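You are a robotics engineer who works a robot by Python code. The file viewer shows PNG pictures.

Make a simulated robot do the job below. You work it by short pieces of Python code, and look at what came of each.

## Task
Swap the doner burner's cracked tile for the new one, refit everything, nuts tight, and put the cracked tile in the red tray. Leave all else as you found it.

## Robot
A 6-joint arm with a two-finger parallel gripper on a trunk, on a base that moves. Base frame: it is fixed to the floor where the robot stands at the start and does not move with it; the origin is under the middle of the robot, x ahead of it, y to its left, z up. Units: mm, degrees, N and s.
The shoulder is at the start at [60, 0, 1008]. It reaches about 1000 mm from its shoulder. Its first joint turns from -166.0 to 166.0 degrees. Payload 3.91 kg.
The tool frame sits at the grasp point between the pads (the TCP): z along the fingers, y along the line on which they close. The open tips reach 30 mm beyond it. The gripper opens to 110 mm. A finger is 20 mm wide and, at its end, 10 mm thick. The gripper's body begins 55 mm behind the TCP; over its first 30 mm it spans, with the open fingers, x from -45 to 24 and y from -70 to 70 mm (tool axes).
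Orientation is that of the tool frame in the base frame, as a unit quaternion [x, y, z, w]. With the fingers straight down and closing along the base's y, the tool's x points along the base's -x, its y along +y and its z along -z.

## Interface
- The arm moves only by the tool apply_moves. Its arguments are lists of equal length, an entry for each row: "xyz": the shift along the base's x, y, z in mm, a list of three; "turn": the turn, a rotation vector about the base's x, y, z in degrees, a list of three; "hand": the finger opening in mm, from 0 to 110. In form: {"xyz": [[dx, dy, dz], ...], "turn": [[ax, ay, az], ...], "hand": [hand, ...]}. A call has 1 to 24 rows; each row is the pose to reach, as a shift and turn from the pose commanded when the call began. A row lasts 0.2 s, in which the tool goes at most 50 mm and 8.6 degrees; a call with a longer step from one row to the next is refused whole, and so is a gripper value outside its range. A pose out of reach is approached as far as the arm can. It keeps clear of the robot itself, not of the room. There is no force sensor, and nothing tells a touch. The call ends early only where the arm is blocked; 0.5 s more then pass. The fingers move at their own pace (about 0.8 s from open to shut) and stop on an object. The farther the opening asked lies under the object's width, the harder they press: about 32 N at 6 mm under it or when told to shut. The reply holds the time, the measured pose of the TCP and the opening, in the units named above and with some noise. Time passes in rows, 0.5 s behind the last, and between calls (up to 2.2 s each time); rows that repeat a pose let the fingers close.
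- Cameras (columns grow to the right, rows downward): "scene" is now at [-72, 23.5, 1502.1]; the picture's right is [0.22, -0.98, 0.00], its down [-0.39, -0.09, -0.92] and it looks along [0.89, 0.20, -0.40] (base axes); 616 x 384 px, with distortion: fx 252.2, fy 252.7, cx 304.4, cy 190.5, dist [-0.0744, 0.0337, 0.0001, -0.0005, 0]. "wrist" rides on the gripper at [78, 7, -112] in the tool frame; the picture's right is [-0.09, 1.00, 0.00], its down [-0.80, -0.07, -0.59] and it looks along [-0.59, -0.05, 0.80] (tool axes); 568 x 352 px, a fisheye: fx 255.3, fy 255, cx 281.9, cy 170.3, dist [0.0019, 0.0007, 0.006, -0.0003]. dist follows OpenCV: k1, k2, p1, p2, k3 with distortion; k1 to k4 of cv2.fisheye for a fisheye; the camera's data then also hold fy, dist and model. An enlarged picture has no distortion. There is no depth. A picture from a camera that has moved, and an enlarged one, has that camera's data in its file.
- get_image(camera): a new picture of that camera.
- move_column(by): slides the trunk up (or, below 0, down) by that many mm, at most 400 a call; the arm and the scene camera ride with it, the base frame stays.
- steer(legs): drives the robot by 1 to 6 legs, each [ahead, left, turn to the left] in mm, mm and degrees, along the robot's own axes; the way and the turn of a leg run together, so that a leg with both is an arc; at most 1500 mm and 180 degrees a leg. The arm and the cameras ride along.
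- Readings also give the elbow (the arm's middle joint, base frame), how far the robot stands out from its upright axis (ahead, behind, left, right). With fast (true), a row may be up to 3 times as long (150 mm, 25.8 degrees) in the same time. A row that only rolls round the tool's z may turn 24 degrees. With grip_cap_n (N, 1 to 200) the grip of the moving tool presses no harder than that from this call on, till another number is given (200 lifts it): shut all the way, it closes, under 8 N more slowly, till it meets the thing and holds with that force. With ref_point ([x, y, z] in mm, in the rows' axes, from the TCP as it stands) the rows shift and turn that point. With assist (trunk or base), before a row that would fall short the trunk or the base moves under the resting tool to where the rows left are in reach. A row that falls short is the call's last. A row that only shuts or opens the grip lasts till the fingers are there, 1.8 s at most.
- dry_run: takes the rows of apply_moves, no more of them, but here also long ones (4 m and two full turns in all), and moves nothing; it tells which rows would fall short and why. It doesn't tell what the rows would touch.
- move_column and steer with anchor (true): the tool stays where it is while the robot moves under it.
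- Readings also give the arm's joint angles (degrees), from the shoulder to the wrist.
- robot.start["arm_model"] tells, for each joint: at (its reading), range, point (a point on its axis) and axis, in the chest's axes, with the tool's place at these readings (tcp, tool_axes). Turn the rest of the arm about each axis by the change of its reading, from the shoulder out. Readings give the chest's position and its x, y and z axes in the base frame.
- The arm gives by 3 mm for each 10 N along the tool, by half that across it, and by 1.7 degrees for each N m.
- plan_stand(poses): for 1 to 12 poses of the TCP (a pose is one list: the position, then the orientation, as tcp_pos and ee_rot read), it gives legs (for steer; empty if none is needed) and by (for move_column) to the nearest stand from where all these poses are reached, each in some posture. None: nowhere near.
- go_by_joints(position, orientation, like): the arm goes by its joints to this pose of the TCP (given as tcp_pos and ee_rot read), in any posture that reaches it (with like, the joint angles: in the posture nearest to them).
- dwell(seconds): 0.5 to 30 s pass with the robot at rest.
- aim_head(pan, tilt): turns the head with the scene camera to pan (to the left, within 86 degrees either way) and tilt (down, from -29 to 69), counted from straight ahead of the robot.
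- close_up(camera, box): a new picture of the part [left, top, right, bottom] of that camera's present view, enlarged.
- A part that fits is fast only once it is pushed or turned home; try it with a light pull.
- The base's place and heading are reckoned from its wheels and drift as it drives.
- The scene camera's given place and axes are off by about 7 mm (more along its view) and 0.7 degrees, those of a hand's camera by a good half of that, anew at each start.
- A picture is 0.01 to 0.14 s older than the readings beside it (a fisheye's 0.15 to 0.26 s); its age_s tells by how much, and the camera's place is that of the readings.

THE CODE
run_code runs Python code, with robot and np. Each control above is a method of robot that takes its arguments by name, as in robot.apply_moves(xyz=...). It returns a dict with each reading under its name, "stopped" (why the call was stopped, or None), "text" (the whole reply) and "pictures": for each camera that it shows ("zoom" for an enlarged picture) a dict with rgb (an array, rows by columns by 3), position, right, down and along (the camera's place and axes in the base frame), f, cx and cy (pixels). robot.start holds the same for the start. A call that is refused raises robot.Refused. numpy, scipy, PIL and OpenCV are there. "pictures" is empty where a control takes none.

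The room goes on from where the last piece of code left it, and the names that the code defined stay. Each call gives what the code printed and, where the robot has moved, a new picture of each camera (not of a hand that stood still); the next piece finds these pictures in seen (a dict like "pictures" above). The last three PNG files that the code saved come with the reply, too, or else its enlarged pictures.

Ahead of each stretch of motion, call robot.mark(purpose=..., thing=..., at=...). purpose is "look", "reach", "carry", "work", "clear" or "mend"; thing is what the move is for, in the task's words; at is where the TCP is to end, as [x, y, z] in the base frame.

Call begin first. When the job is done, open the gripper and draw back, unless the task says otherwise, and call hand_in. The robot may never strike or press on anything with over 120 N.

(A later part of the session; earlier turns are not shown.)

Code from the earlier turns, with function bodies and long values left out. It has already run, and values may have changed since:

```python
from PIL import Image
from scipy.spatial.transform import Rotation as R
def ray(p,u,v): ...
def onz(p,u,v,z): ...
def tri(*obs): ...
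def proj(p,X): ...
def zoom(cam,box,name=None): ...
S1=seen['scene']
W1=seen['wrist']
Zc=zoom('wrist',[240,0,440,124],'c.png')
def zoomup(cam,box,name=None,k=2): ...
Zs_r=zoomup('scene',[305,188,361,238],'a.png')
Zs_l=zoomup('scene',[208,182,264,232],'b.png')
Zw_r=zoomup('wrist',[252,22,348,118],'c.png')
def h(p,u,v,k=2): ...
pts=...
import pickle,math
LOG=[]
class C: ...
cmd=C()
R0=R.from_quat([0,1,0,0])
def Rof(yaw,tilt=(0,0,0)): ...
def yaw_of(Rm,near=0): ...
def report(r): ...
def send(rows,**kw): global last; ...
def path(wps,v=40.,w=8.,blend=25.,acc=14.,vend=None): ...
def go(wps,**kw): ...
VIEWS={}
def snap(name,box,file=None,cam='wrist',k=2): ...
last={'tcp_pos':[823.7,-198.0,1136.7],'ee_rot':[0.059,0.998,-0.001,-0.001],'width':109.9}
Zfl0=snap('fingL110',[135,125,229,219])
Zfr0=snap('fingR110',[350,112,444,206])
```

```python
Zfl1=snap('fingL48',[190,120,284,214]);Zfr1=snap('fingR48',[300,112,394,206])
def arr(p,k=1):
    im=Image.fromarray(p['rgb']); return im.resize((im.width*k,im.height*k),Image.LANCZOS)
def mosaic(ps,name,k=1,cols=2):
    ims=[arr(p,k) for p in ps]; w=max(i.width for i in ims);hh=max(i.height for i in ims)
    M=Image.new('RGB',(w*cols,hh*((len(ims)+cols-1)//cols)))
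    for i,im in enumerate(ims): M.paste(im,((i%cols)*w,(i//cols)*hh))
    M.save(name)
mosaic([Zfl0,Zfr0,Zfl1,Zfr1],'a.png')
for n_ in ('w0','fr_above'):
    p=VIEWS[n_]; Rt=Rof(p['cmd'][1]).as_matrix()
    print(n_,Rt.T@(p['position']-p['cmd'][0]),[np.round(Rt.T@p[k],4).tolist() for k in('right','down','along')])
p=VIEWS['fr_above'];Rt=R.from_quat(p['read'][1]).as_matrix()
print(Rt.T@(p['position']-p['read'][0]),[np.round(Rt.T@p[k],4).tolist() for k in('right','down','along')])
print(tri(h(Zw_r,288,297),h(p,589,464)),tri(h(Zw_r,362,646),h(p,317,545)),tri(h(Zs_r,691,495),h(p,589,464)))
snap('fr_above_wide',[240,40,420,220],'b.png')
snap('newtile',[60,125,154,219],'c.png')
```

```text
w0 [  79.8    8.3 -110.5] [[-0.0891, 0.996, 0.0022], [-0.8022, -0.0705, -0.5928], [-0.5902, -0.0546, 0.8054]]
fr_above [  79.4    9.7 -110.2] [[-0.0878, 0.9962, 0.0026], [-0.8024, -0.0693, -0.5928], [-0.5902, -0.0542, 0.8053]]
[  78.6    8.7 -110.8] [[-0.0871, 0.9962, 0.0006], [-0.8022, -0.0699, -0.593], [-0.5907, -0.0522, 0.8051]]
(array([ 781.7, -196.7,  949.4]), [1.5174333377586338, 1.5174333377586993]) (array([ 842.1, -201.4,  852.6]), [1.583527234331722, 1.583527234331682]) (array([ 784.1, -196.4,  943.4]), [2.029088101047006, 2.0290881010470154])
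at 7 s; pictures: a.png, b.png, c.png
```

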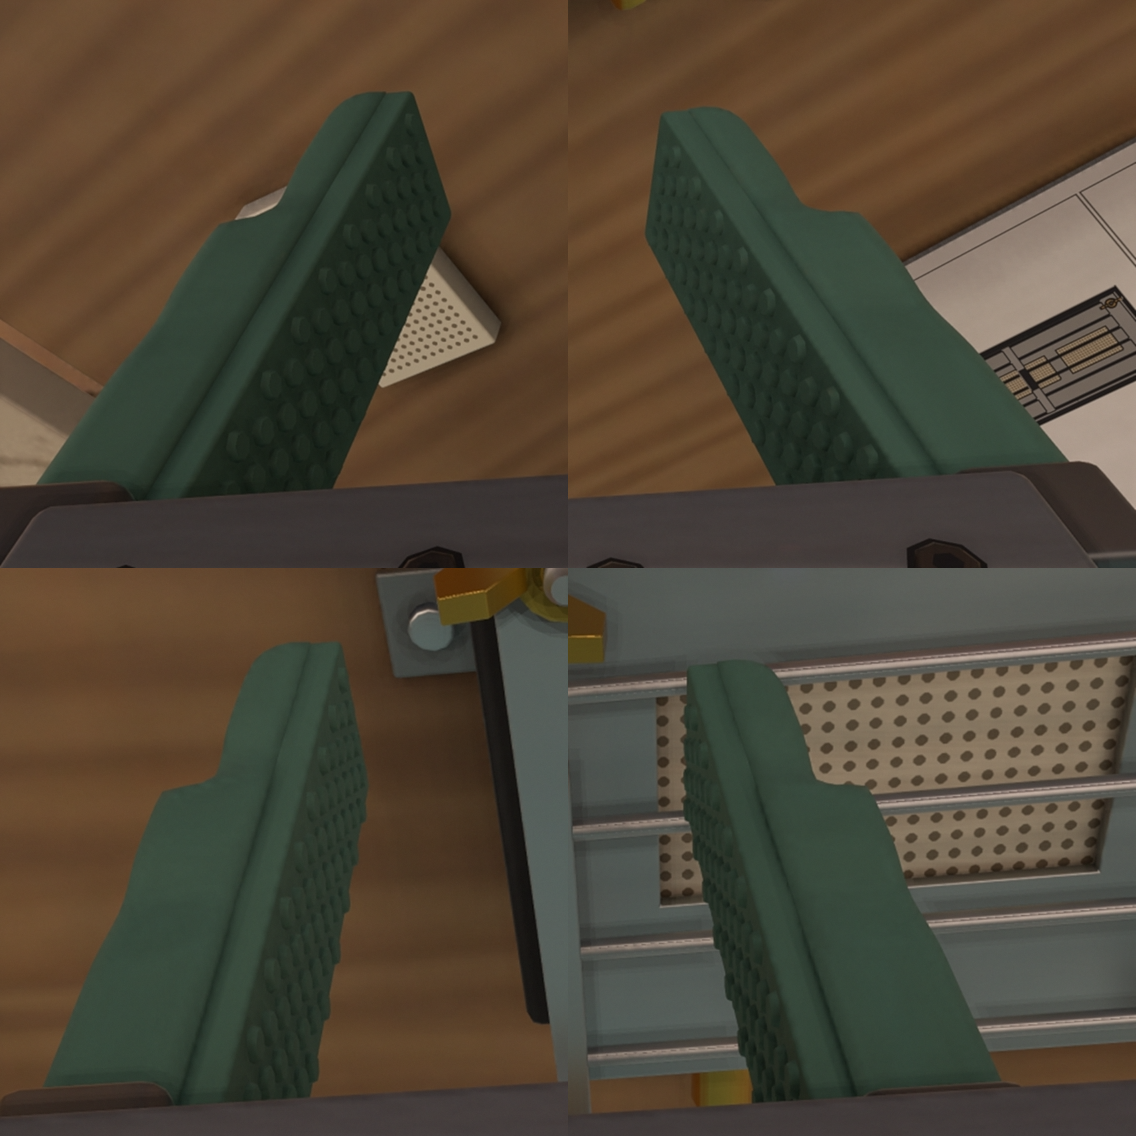

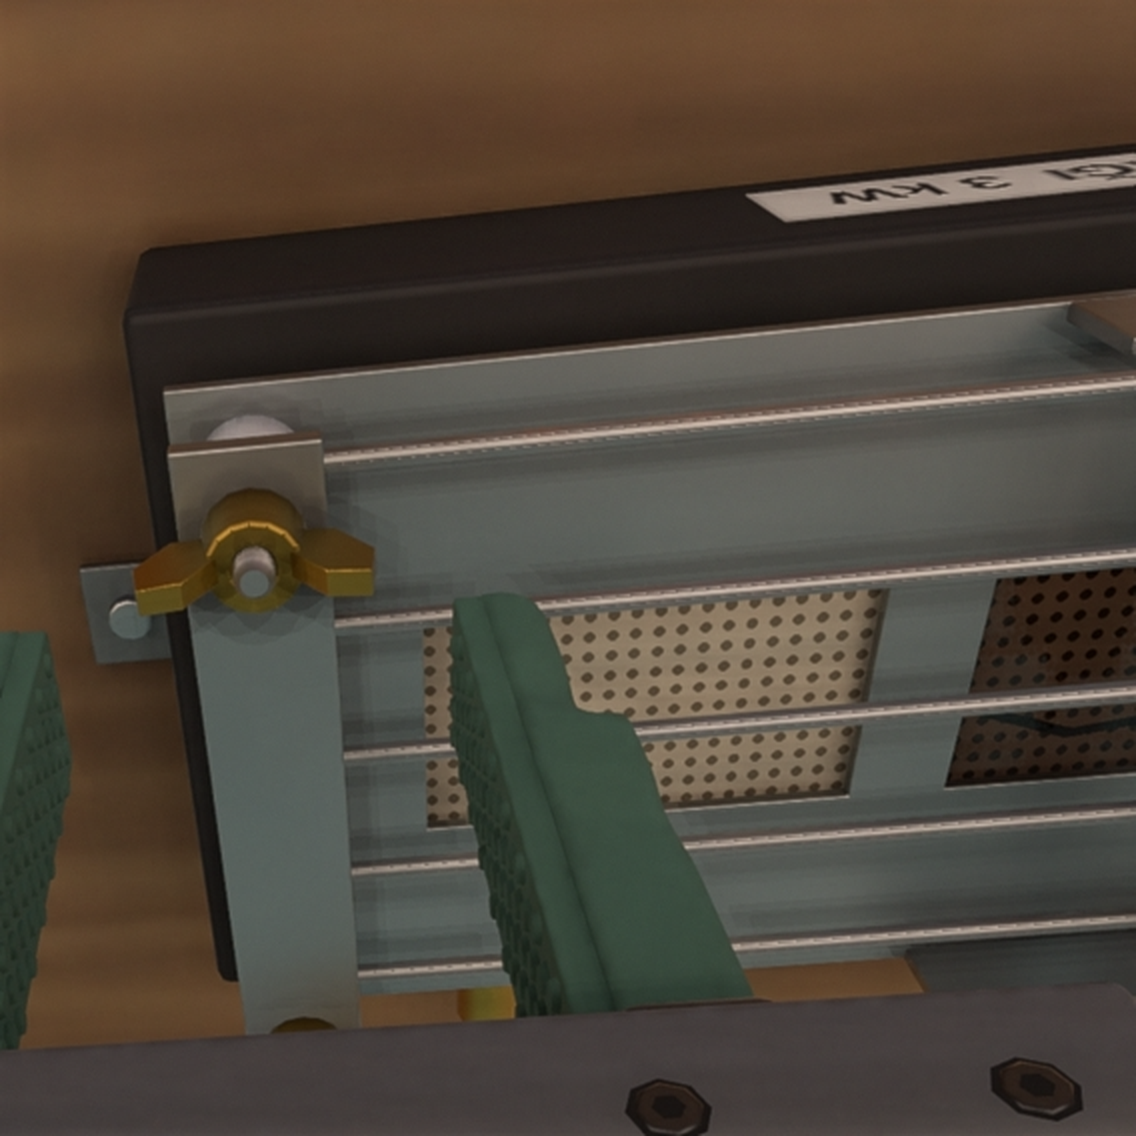

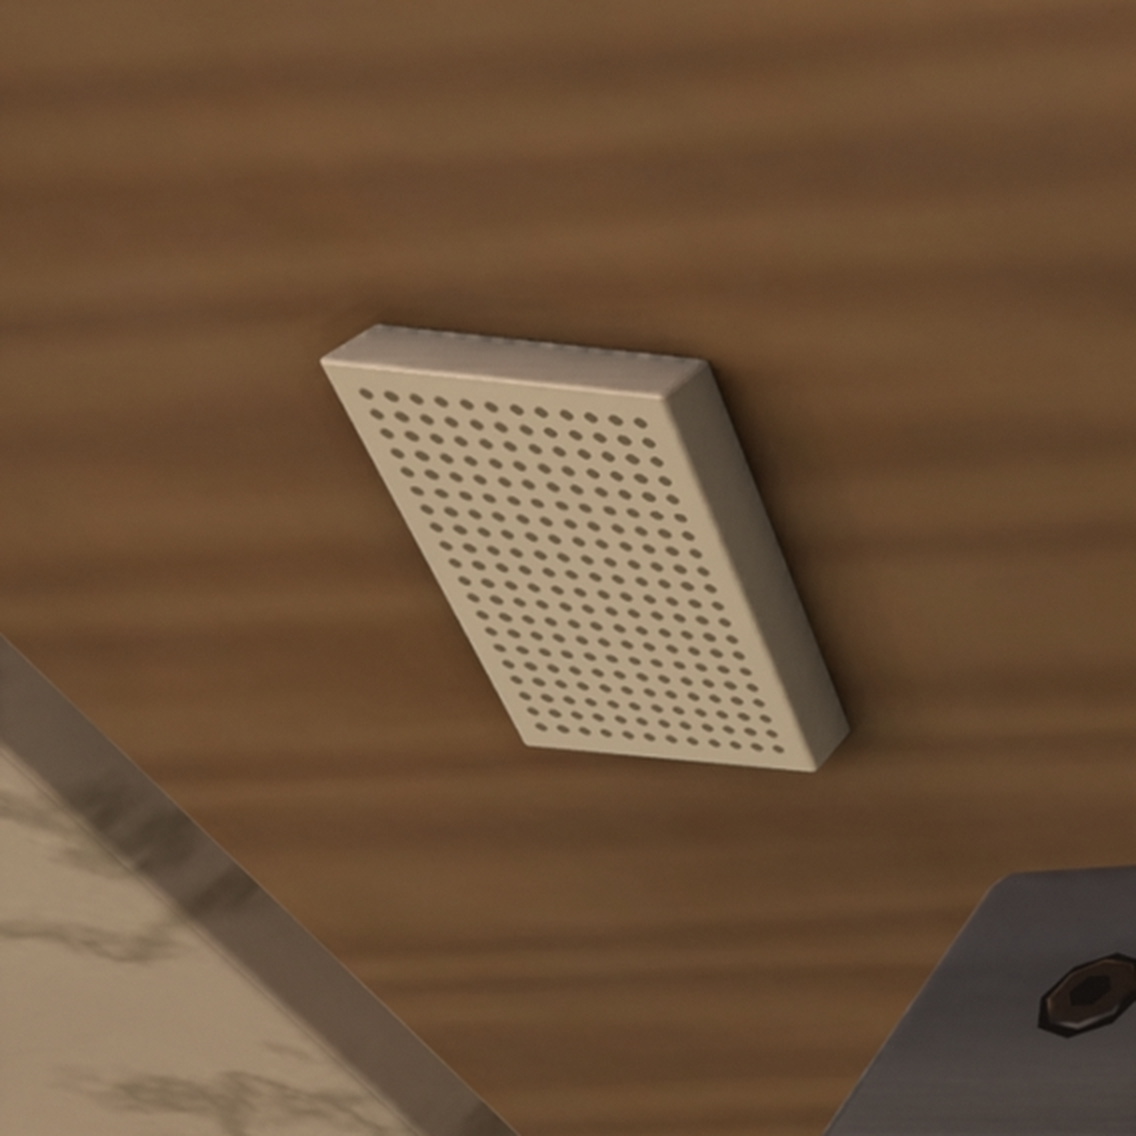

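```python
from scipy.optimize import least_squares
CAM0_t=np.array([78.6,8.3,-110.9])
_m=np.array([[-0.088,0.9961,0.0008],[-0.8022,-0.0702,-0.593],[-0.5906,-0.0526,0.8052]]).T
CAM0_R=R.from_matrix(_m)
CAL=dict(t=CAM0_t.copy(),R=CAM0_R,s=np.zeros(6))
def toolpose(p,d=None):
    P,yaw,tilt=p['cmd']; Rt=Rof(yaw,tilt)
    if d is None: d=p.get('d',np.zeros(6))
    return P+d[:3],R.from_rotvec(d[3:],degrees=True)*Rt
def campose(p,cal=None,d=None):
    cal=cal or CAL
    if p['cam']=='wrist':
        P,Rt=toolpose(p,d); return P+Rt.apply(cal['t']),(Rt*cal['R']).as_matrix()
    M=np.stack([p['right'],p['down'],p['along']],1)
    return p['position']+cal['s'][:3],R.from_rotvec(cal['s'][3:],degrees=True).as_matrix()@M
def cv(p):
    "calibrated copy of a view"
    o,M=campose(p); q=dict(p); q.update(position=o,right=M[:,0],down=M[:,1],along=M[:,2]); return q
def tv(p):
    "view in the tool frame"
    M=CAL['R'].as_matrix(); q=dict(p); q.update(position=CAL['t'],right=M[:,0],down=M[:,1],along=M[:,2]); return q
def pj(p,o,M,X):
    c=(np.asarray(X)-o)@M; return np.array([p['cx']+p['f']*c[...,0]/c[...,2],p['cy']+p['f']*c[...,1]/c[...,2]]).T
for n_,p in (('s_r',Zs_r),('s_l',Zs_l)): p['cam']='scene';VIEWS[n_]=p
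OBS=[]
def ob(view,k=2,**kw):
    for n_,(u,v) in kw.items(): OBS.append((view,n_,(u+.5)/k-.5,(v+.5)/k-.5))
for k_,(a,b) in pts.items(): ob('s_r',**{k_:a}); ob('w0',**{k_:b})
ob('fr_above',FR=(589,464),bolt=(317,545),barFRout=(402,183),barFRin=(738,149),frameFR=(391,45),footF=(208,431),winBR=(971,1006),FRwingR=(334,510),FRwingL=(849,462))
ob('s_l',FL=(453,432),BL=(627,93))
FING=[('fingL110',-1,1,109.9,412,92),('fingL110',-1,-1,109.9,451,214),('fingR110',1,1,109.9,94,113),('fingR110',1,-1,109.9,78,235),('fingL48',-1,1,48.1,341,75),('fingL48',-1,-1,48.1,367,222),('fingR48',1,1,48.1,120,98)]
Z=snap('fr_FL',[528,85,568,135],'a.png'); print(Z['f'],Z['cx'],Z['cy'],Z['along'],Z['rgb'].shape)
Z=snap('fr_BL',[505,155,561,211],'b.png'); print(Z['f'],Z['cx'],Z['cy'],Z['along'],Z['rgb'].shape)
Z=snap('s_fr1',[305,180,365,240],'c.png',cam='scene')
for v_,sy,sx,w_,u,v in FING:
    print(v_,proj(tv(VIEWS[v_]),[10*sx,sy*w_/2,30])[0],u,v)
```

```text
293.0 -60.5 628.1 [ 0.6  0.2 -0.8] (568, 568, 3)
794.9 -943.8 214.4 [ 0.6  0.2 -0.8] (568, 568, 3)
fingL110 [375.8  79.4] 412 92
fingL110 [421.1 213.5] 451 214
fingR110 [87.4 97.9] 94 113
fingR110 [ 70.3 232.8] 78 235
fingL48 [311.2  58.6] 341 75
fingL48 [343.7 215.5] 367 222
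fingR48 [99.3 82.5] 120 98
at 7 s; pictures: a.png, b.png, c.png
```

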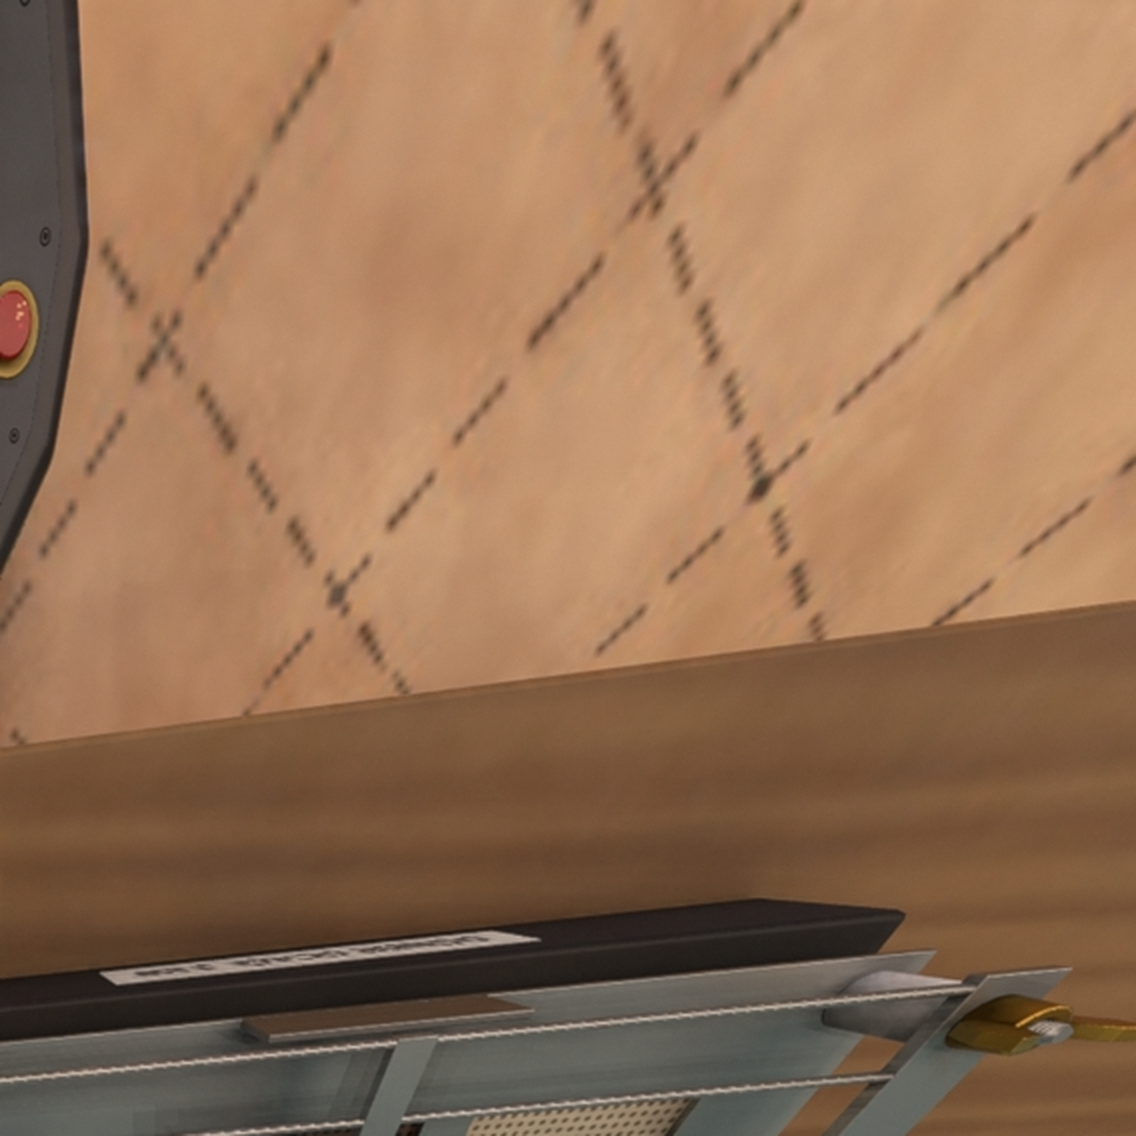

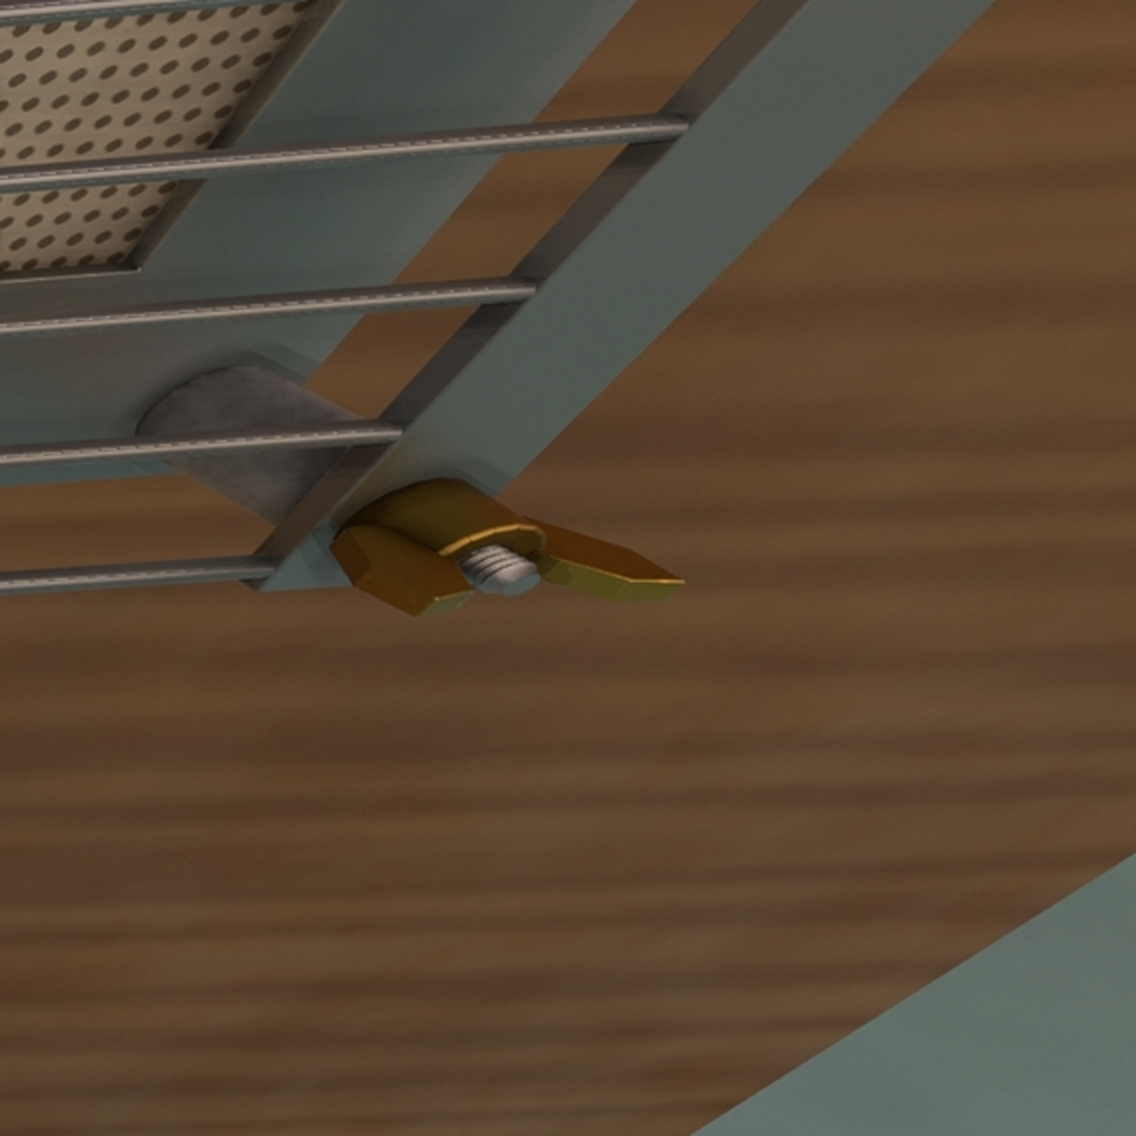

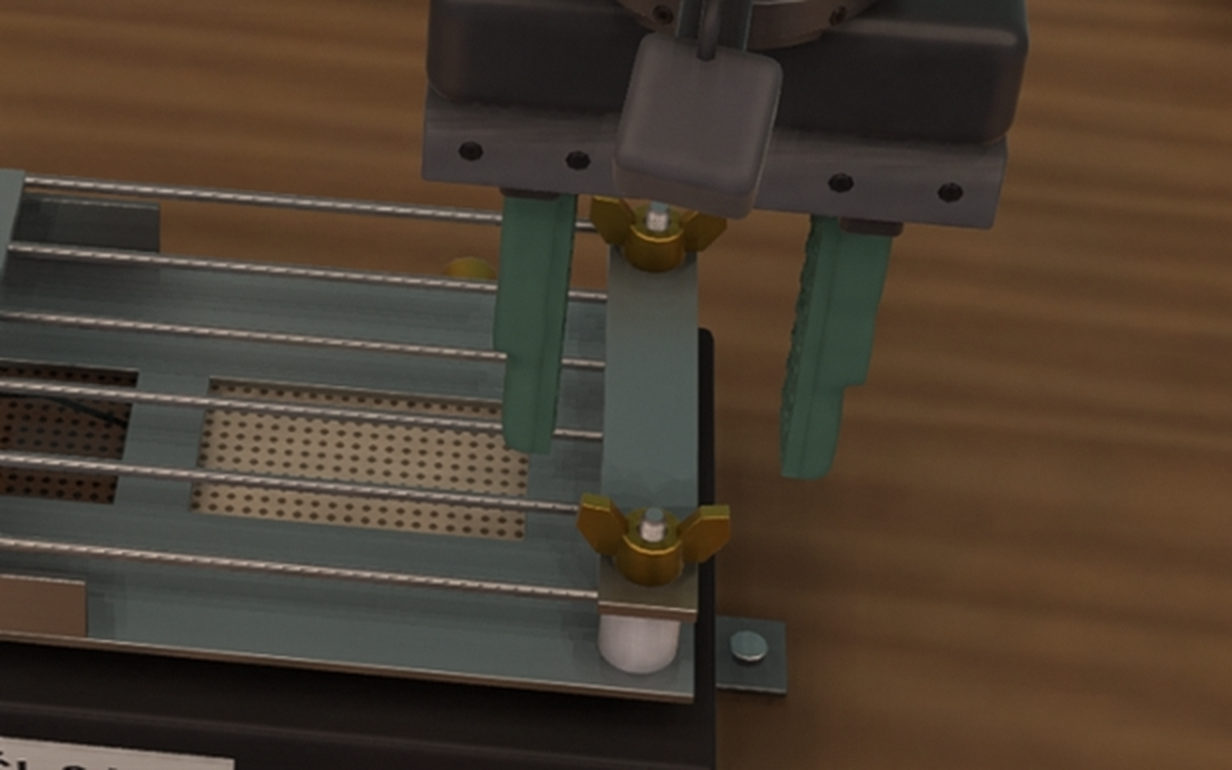

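```python
ob('fr_FL',FL=(1060,1030))
ob('fr_BL',BL=(518,578))
ob('s_fr1',FR=(654,515),bolt=(748,646),barFRout=(696,609),barFRin=(598,600),frameFR=(693,696),footF=(786,690),FRwingR=(730,510),FRwingL=(582,498))
SFING=[('s_fr1',1,1,48.1,(549+.5)/2-.5,(452+.5)/2-.5),('s_fr1',-1,1,48.1,(782+.5)/2-.5,(475+.5)/2-.5)]
def key(p): return (tuple(np.round(p['cmd'][0],2)),round(p['cmd'][1],2),tuple(np.round(p['cmd'][2],2)))
PTS={}
def BA(verbose=True,sp=0.5,sr=0.08):
    names=sorted({o[1] for o in OBS}); keys=sorted({key(VIEWS[o[0]]) for o in OBS if VIEWS[o[0]]['cam']=='wrist'})
    X0=[]
    for n_ in names:
        if n_ not in PTS:
            oo=[(cv(VIEWS[o[0]]),o[2],o[3]) for o in OBS if o[1]==n_]
            PTS[n_]=tri(*oo)[0]
        X0.append(PTS[n_])
    x0=np.r_[np.zeros(15),np.zeros(6*len(keys)),np.ravel(X0)]
    def unpack(x):
        cal=dict(t=CAM0_t+x[:3],R=R.from_rotvec(x[3:6],degrees=True)*CAM0_R,s=x[6:12])
        return cal,x[12:15],{k:x[15+6*i:21+6*i] for i,k in enumerate(keys)},dict(zip(names,x[15+6*len(keys):].reshape(-1,3)))
    def res(x,det=False):
        cal,fg,D,X=unpack(x); out=[];lab=[];cp={}
        for v_,n_,u,v in OBS:
            p=VIEWS[v_]
            if v_ not in cp:
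                if p['cam']=='scene':
                    q=dict(p);q.update({k:S1[k] for k in('position','right','down','along')}); cp[v_]=campose(q,cal)
                else: cp[v_]=campose(p,cal,D[key(p)])
            e=pj(p,*cp[v_],X[n_])-[u,v]; out+=list(e/(1.2 if p['cam']=='wrist' else 1.5)); lab.append((v_,n_,e))
        for v_,sy,sx,w_,u,v in FING:
            e=pj(VIEWS[v_],cal['t'],cal['R'].as_matrix(),[(10+fg[0])*sx,sy*(w_/2+fg[1]),30+fg[2]])-[u,v]; out+=list(e/2.); lab.append((v_,'f',e))
        for v_,sy,sx,w_,u,v in SFING:
            p=VIEWS[v_];P,Rt=toolpose(p,D.get(key(p),np.zeros(6)))
            e=pj(p,*cp[v_],P+Rt.apply([(10+fg[0])*sx,sy*(w_/2+fg[1]),30+fg[2]]))-[u,v]; out+=list(e/1.5); lab.append((v_,'f',e))
        out+=list(x[:3]/3)+list(x[3:6]/.4)+list(x[6:9]/6)+list(x[9:12]/.7)+list(fg/.5)
        for k in keys: out+=list(D[k][:3]/sp)+list(D[k][3:]/sr)
        zs=[X[k][2] for k in('FR','BR','FL','BL') if k in X]; out+=list((np.array(zs)-np.mean(zs))/.3)
        if all(k in X for k in('FR','BR','FL','BL')):
            out+=list((X['FR']+X['BL']-X['FL']-X['BR'])[:2]/.1)+[(np.linalg.norm(X['FR']-X['BL'])-np.linalg.norm(X['FL']-X['BR']))/.1]
        return lab if det else np.array(out)
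    so=least_squares(res,x0,loss='soft_l1',f_scale=2.)
    cal,fg,D,X=unpack(so.x); CAL.update(cal); PTS.update(X)
    for p in VIEWS.values():
        if p['cam']=='wrist' and key(p) in D: p['d']=D[key(p)]
    sd=np.sqrt(np.diag(np.linalg.inv(so.jac.T@so.jac)))
    with np.printoptions(precision=2):
        print('cost',so.cost,'cam dt',so.x[:3],'dr',so.x[3:6],'sd',sd[:6],'scene',so.x[6:12],'fing',fg)
        if verbose:
            for k in keys: print(k[:2],D[k])
            for i,n_ in enumerate(names): print(n_,X[n_],sd[15+6*len(keys)+3*i:][:3])
        for l in res(so.x,True):
            if np.abs(l[2]).max()>3: print('  resid',l)
BA()
```

```text
cost 11.551433025307654 cam dt [ 4.26 -2.02 -4.99] dr [0.06 0.   0.06] sd [0.63 0.53 0.88 0.14 0.17 0.15] scene [ 3.28  2.15 -5.47 -0.3  -0.41  0.45] fing [-0.39  0.56  0.07]
((np.float64(783.3), np.float64(-198.5), np.float64(1005.0)), 26.5) [-0.31 -0.   -0.02 -0.01 -0.   -0.03]
((np.float64(824.9), np.float64(-199.0), np.float64(1135.5)), -6.7) [ 0.28 -0.01  0.06  0.01 -0.01  0.02]
BL [721.95 139.93 952.21] [1.16 2.38 1.37]
BR [ 872.18 -152.35  952.16] [0.98 0.58 1.38]
FL [629.86  92.6  952.18] [1.22 2.27 1.37]
FR [ 780.11 -199.67  952.22] [0.66 0.44 1.34]
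FRwingL [ 772.54 -185.53  955.89] [0.65 0.47 1.39]
FRwingR [ 787.14 -213.82  955.94] [0.69 0.44 1.39]
barFRin [ 762.97 -196.24  937.67] [0.66 0.47 1.51]
barFRout [ 772.67 -215.39  938.  ] [0.68 0.46 1.52]
bolt [ 841.05 -204.4   854.82] [1.15 0.64 2.24]
footF [ 835.13 -218.06  851.46] [1.14 0.62 2.28]
frameFR [ 773.88 -217.26  909.13] [0.74 0.49 1.72]
winBR [ 834.51 -141.66  910.48] [0.94 0.71 1.7 ]
winFR [ 793.08 -162.76  910.08] [0.81 0.62 1.87]
  resid ('fingL48', 'f', array([ 1.6, -3.2]))
at 7 s; pictures: none, as the robot has not moved
```

```python
r=go([([780.1,-199.7,972],27.2,44)],v=20,acc=10)
Z=snap('fr_at',[235,95,329,189],'a.png')
for n_ in('FR','FRwingR','FRwingL','barFRout'): print(n_,proj(cv(Z),PTS[n_])[0]*2+.5)
```

```text
t 8.3 cmd [ 780.1 -199.7  972. ] yaw 27.2 | read-cmd [-1.7  0.  -0.2] rot [-0.03, -0.36, -0.02] w 44.4 j [-56.7, 24.8, 0.0, 99.3, -0.3, 55.8, 22.8] col 117.0  
FR [592.6 661.2]
FRwingR [294.4 717.2]
FRwingL [898.5 670.6]
barFRout [378.1 325.3]
at 8 s; pictures: scene, wrist, a.png
```

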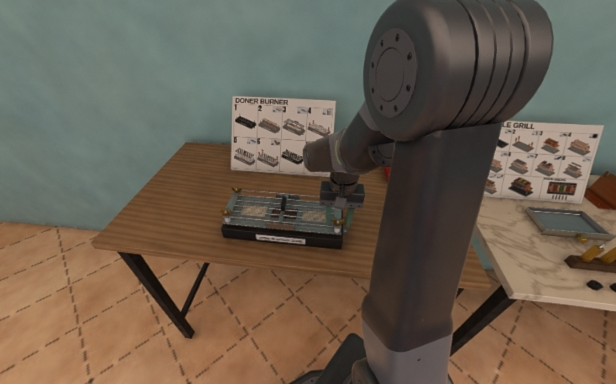

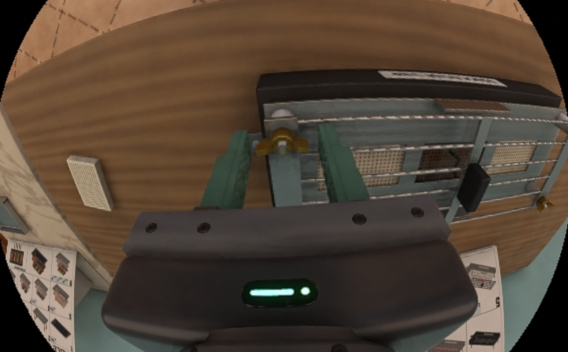

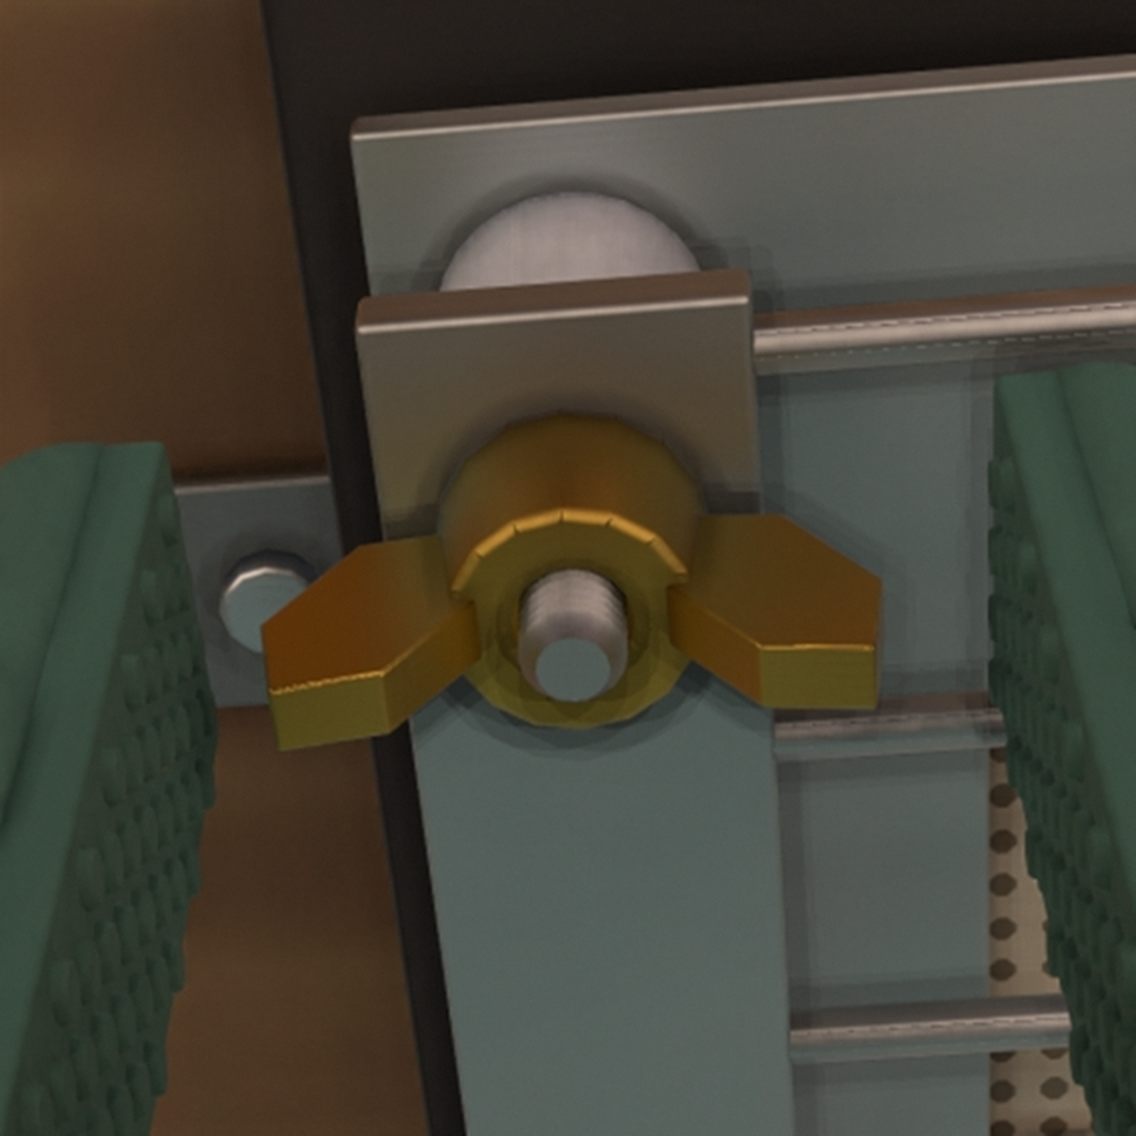

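```python
ob('fr_at',FR=(573,669),barFRout=(358,331),barFRin=(748,299),frameFR=(353,137),FRwingR=(275,720),FRwingL=(874,677))
def camdev(p):
    "tool deviation from the commanded pose, from the camera's reported pose"
    M=R.from_matrix(np.stack([p['right'],p['down'],p['along']],1))*CAM0_R.inv()
    P=p['position']-M.apply(CAM0_t); P0,y0,t0=p['cmd']
    return np.r_[P-P0,(M*Rof(y0,t0).inv()).as_rotvec(degrees=True)]
with np.printoptions(precision=2):
    for n_ in('w0','fr_above','fr_at'): print(n_,camdev(VIEWS[n_]))
def roll(dyaw,hand,step=22.,acc=8.,dz=0):
    n=1
    while True:
        st=np.array([min(step,acc*(k+1),1.5*acc*(n-k)) for k in range(n)])
        if st.sum()>=abs(dyaw): break
        n+=1
    return np.cumsum(st)*dyaw/st.sum()
robot.mark(purpose='work',thing='front right wing nut',at=[780.5,-200.4,972])
P=np.array([780.5,-200.4,972])
rows=[(P,27.2,38),(P,27.2,24)]+[(P,27.2+a,24) for a in roll(180,24,step=20,acc=6)]
r=send(rows)
Z=snap('fr_180',[235,95,329,189],'a.png')
with np.printoptions(precision=2): print(camdev(Z))
snap('s_fr180',[310,190,366,240],'b.png',cam='scene')
```

```text
w0 [-1.29 -0.06 -0.42 -0.08  0.03 -0.07]
fr_above [-1.3   0.75 -0.72 -0.1  -0.03 -0.  ]
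fr_at [-0.65 -0.11 -1.22 -0.04 -0.31  0.09]
t 12.5 cmd [ 780.5 -200.4  972. ] yaw 207.2 | read-cmd [-0.9  1.3  0.2] rot [0.33, 0.08, -0.27] w 32.7 j [-56.2, 24.7, 0.0, 99.0, 0.4, 56.0, -157.7] col 117.0  
[-3.38  3.81  1.42  0.26  0.19 -0.43]
at 12 s; pictures: scene, wrist, a.png, b.png
```

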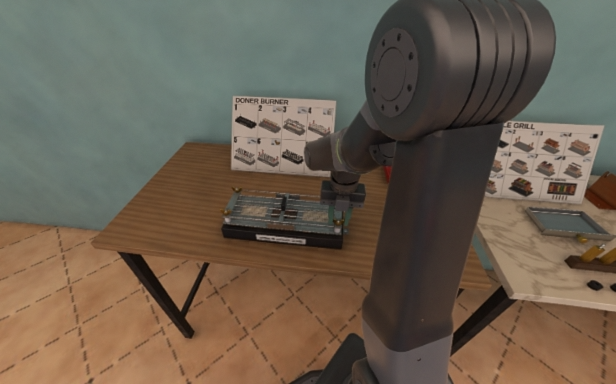

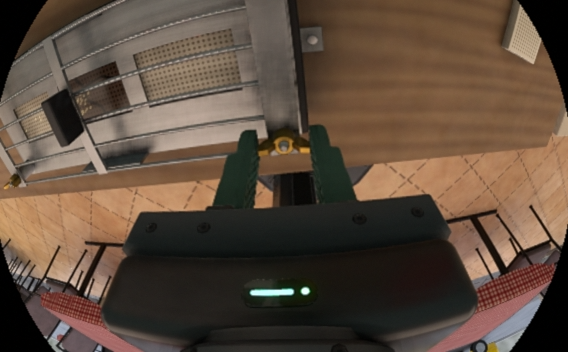

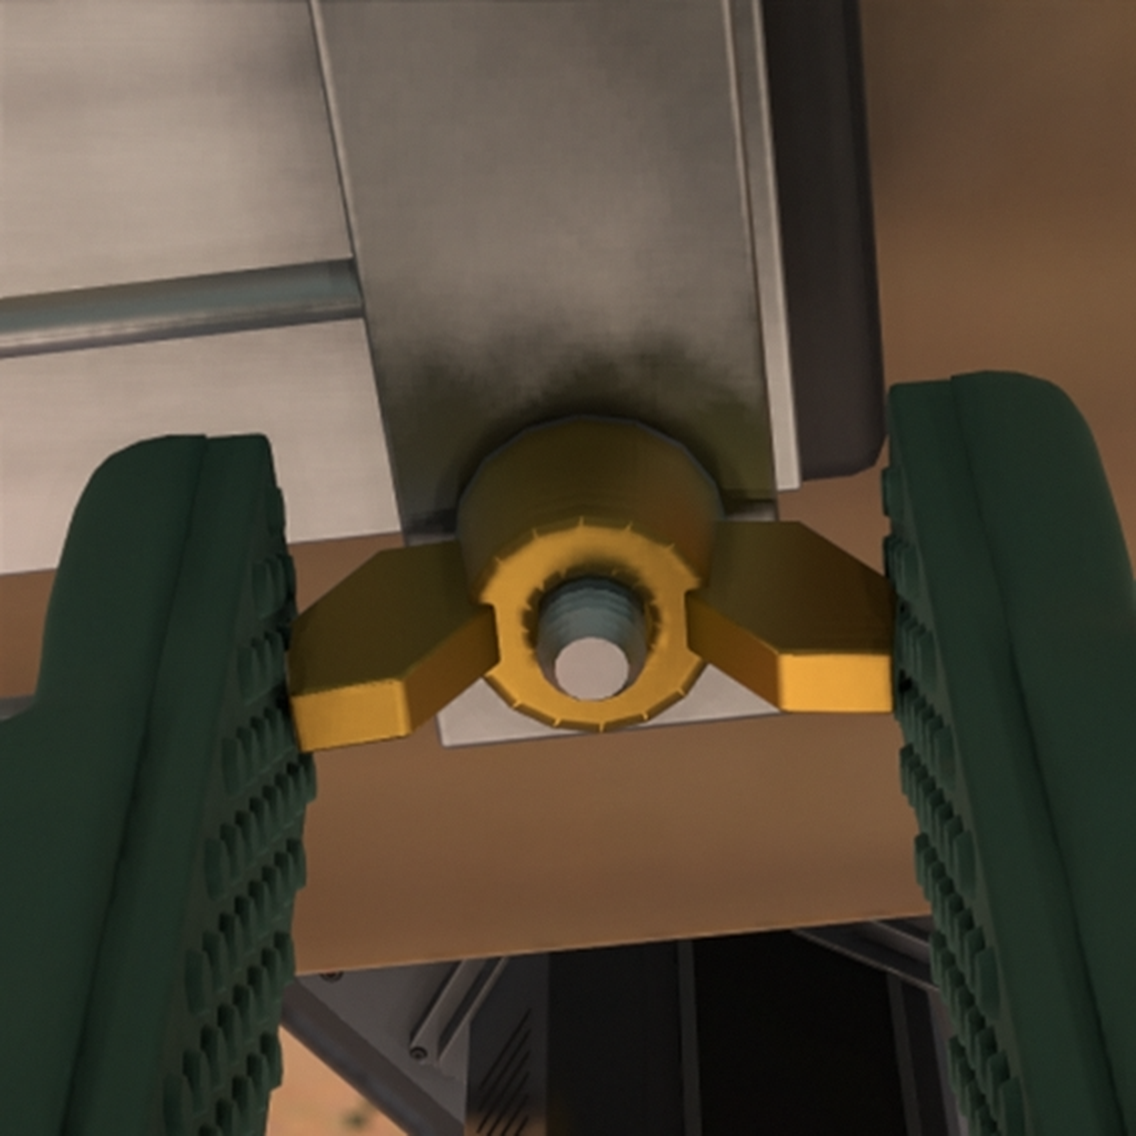

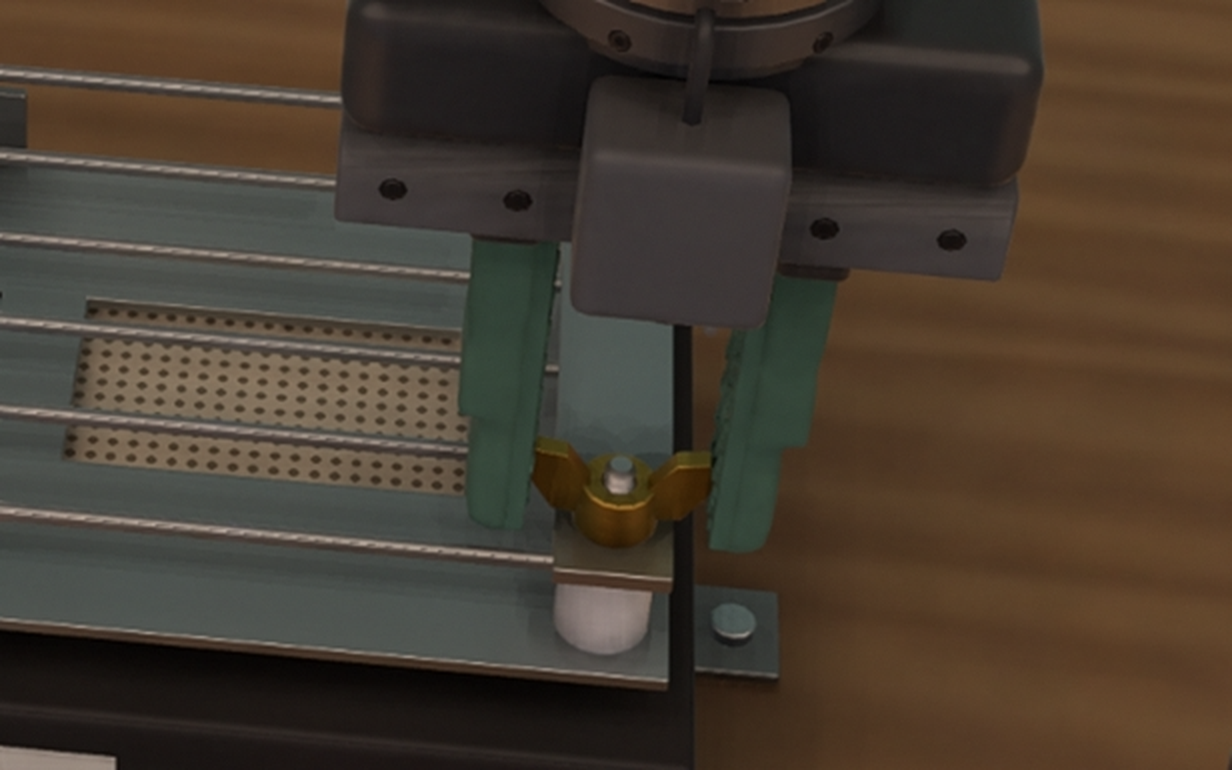

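```python
ob('fr_180',FR=(592,668))
Z=snap('fr_180b',[130,0,340,130],'c.png')
def cycle(P,y0,dyaw,dz=0.,op=42,cl=24,step=23.):
    "hand at y0+dyaw, shut: open, wind back to y0, shut at P, turn by dyaw (with dz pull/push)"
    P=np.array(P,float); rows=[(cmd.p.copy(),cmd.yaw,op)]
    back=roll(y0-cmd.yaw,op,step=step,acc=8)
    rows+=[(P,cmd.yaw+a,op) for a in back]+[(P,y0,cl)]
    rows+=[(P+[0,0,dz],y0+a,cl) for a in roll(dyaw,cl,step=step,acc=8)]
    return rows
rows=cycle([780.3,-200.0,972.5],27.2,180,dz=3)
print(len(rows),[round(q[1],1) for q in rows])
r=send(rows)
Z=snap('fr_360',[235,95,329,189],'a.png')
```

```text
22 [207.2, np.float64(199.9), np.float64(185.3), np.float64(164.3), np.float64(143.2), np.float64(122.2), np.float64(101.2), np.float64(80.2), np.float64(59.2), np.float64(38.2), np.float64(27.2), 27.2, np.float64(34.5), np.float64(49.1), np.float64(70.1), np.float64(91.2), np.float64(112.2), np.float64(133.2), np.float64(154.2), np.float64(175.2), np.float64(196.2), np.float64(207.2)]
t 18.3 cmd [ 780.3 -200.   975.5] yaw 207.2 | read-cmd [-2.3  0.9 -1. ] rot [0.25, -0.06, -0.38] w 32.7 j [-56.3, 24.5, 0.0, 99.0, 0.3, 56.2, -157.4] col 117.0
at 18 s; pictures: scene, wrist, c.png, a.png
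```

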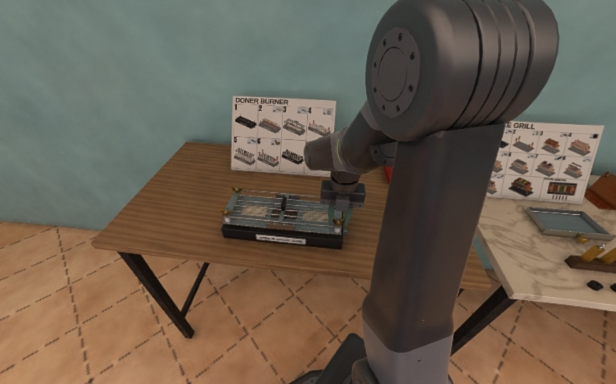

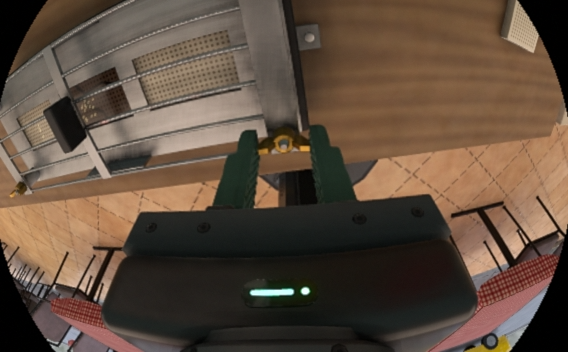

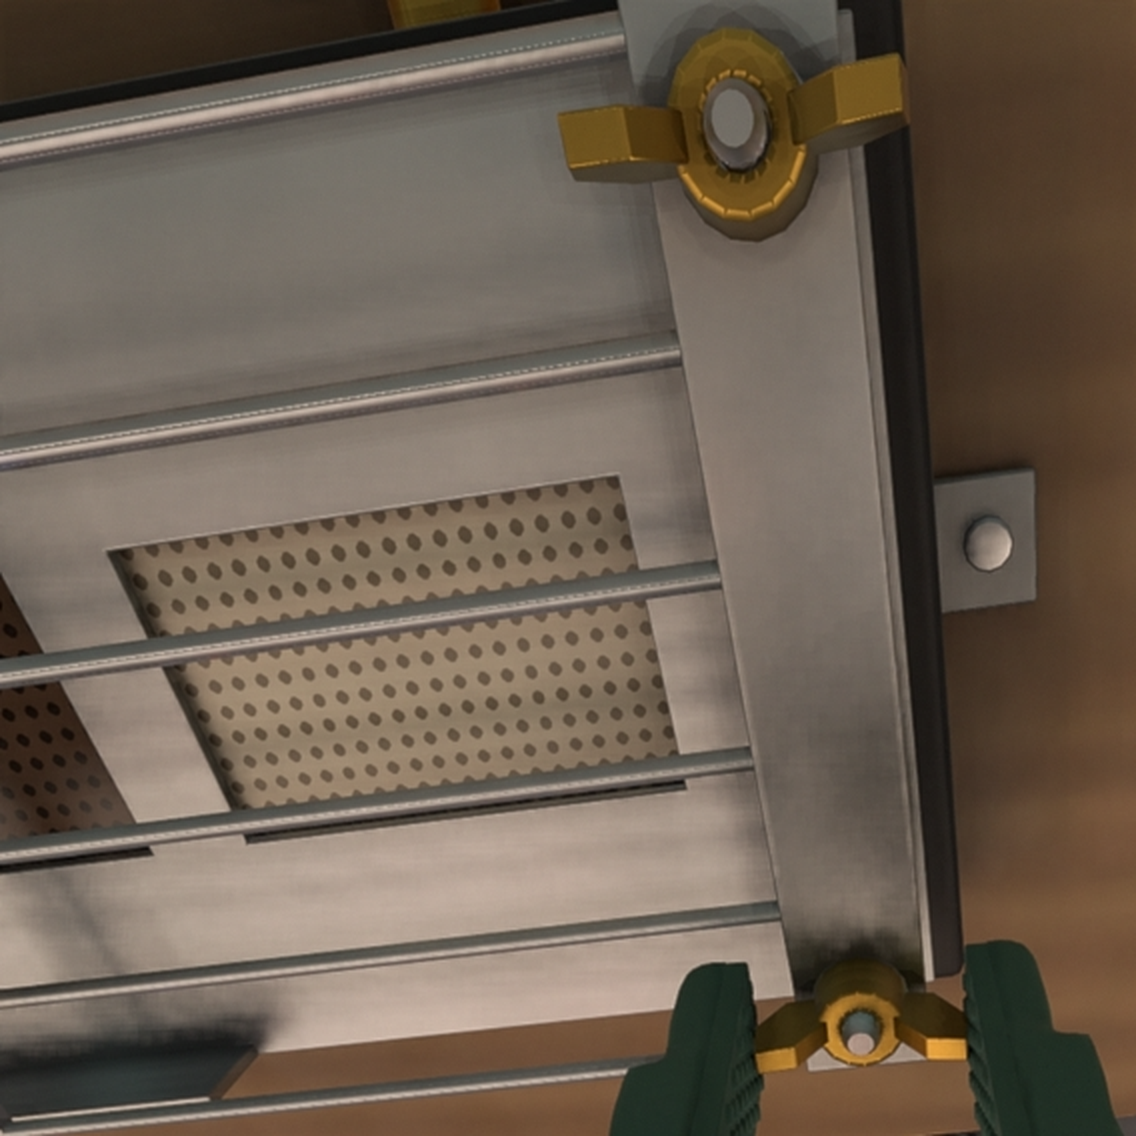

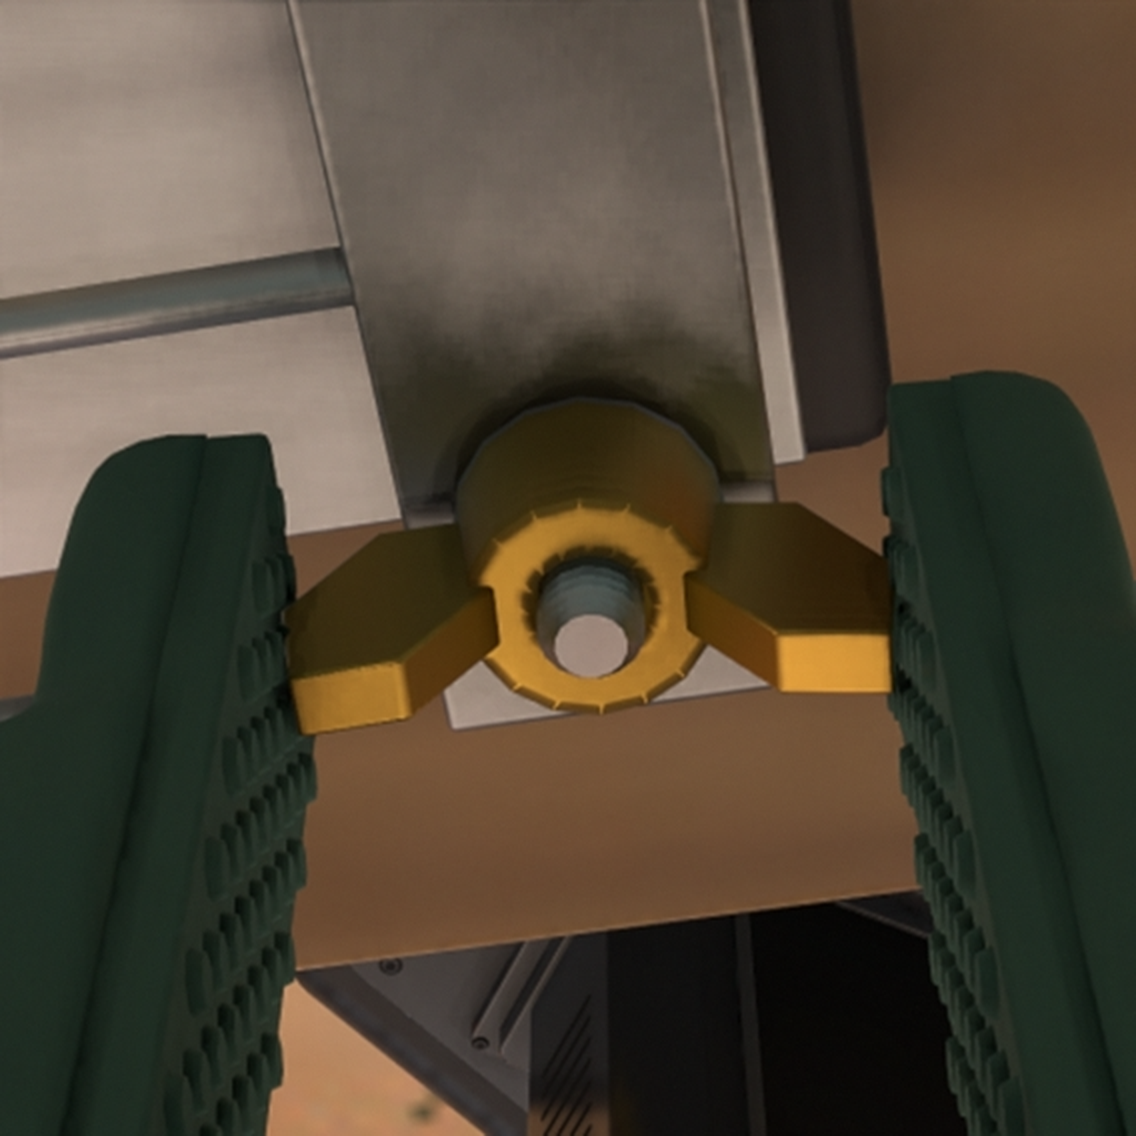

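```python
Zo=VIEWS['fr_360']
Z=snap('fr_360b',[235,95,329,189],'a.png')
print(Zo['age_s'],Z['age_s'],np.abs(Z['rgb'].astype(int)-Zo['rgb']).mean())
with np.printoptions(precision=2): print(camdev(Zo),camdev(Z))
r=robot.get_image(camera='wrist'); print({k:v for k,v in r.items() if k!='pictures'})
```

```text
0.188 0.188 3.9262867403954242
[-3.85  2.59 -2.28  0.16  0.08 -0.4 ] [-3.85  2.59 -2.28  0.16  0.08 -0.4 ]
{'stopped': None, 'text': 'taken', 'taken': ''}
at 18 s; pictures: a.png
```

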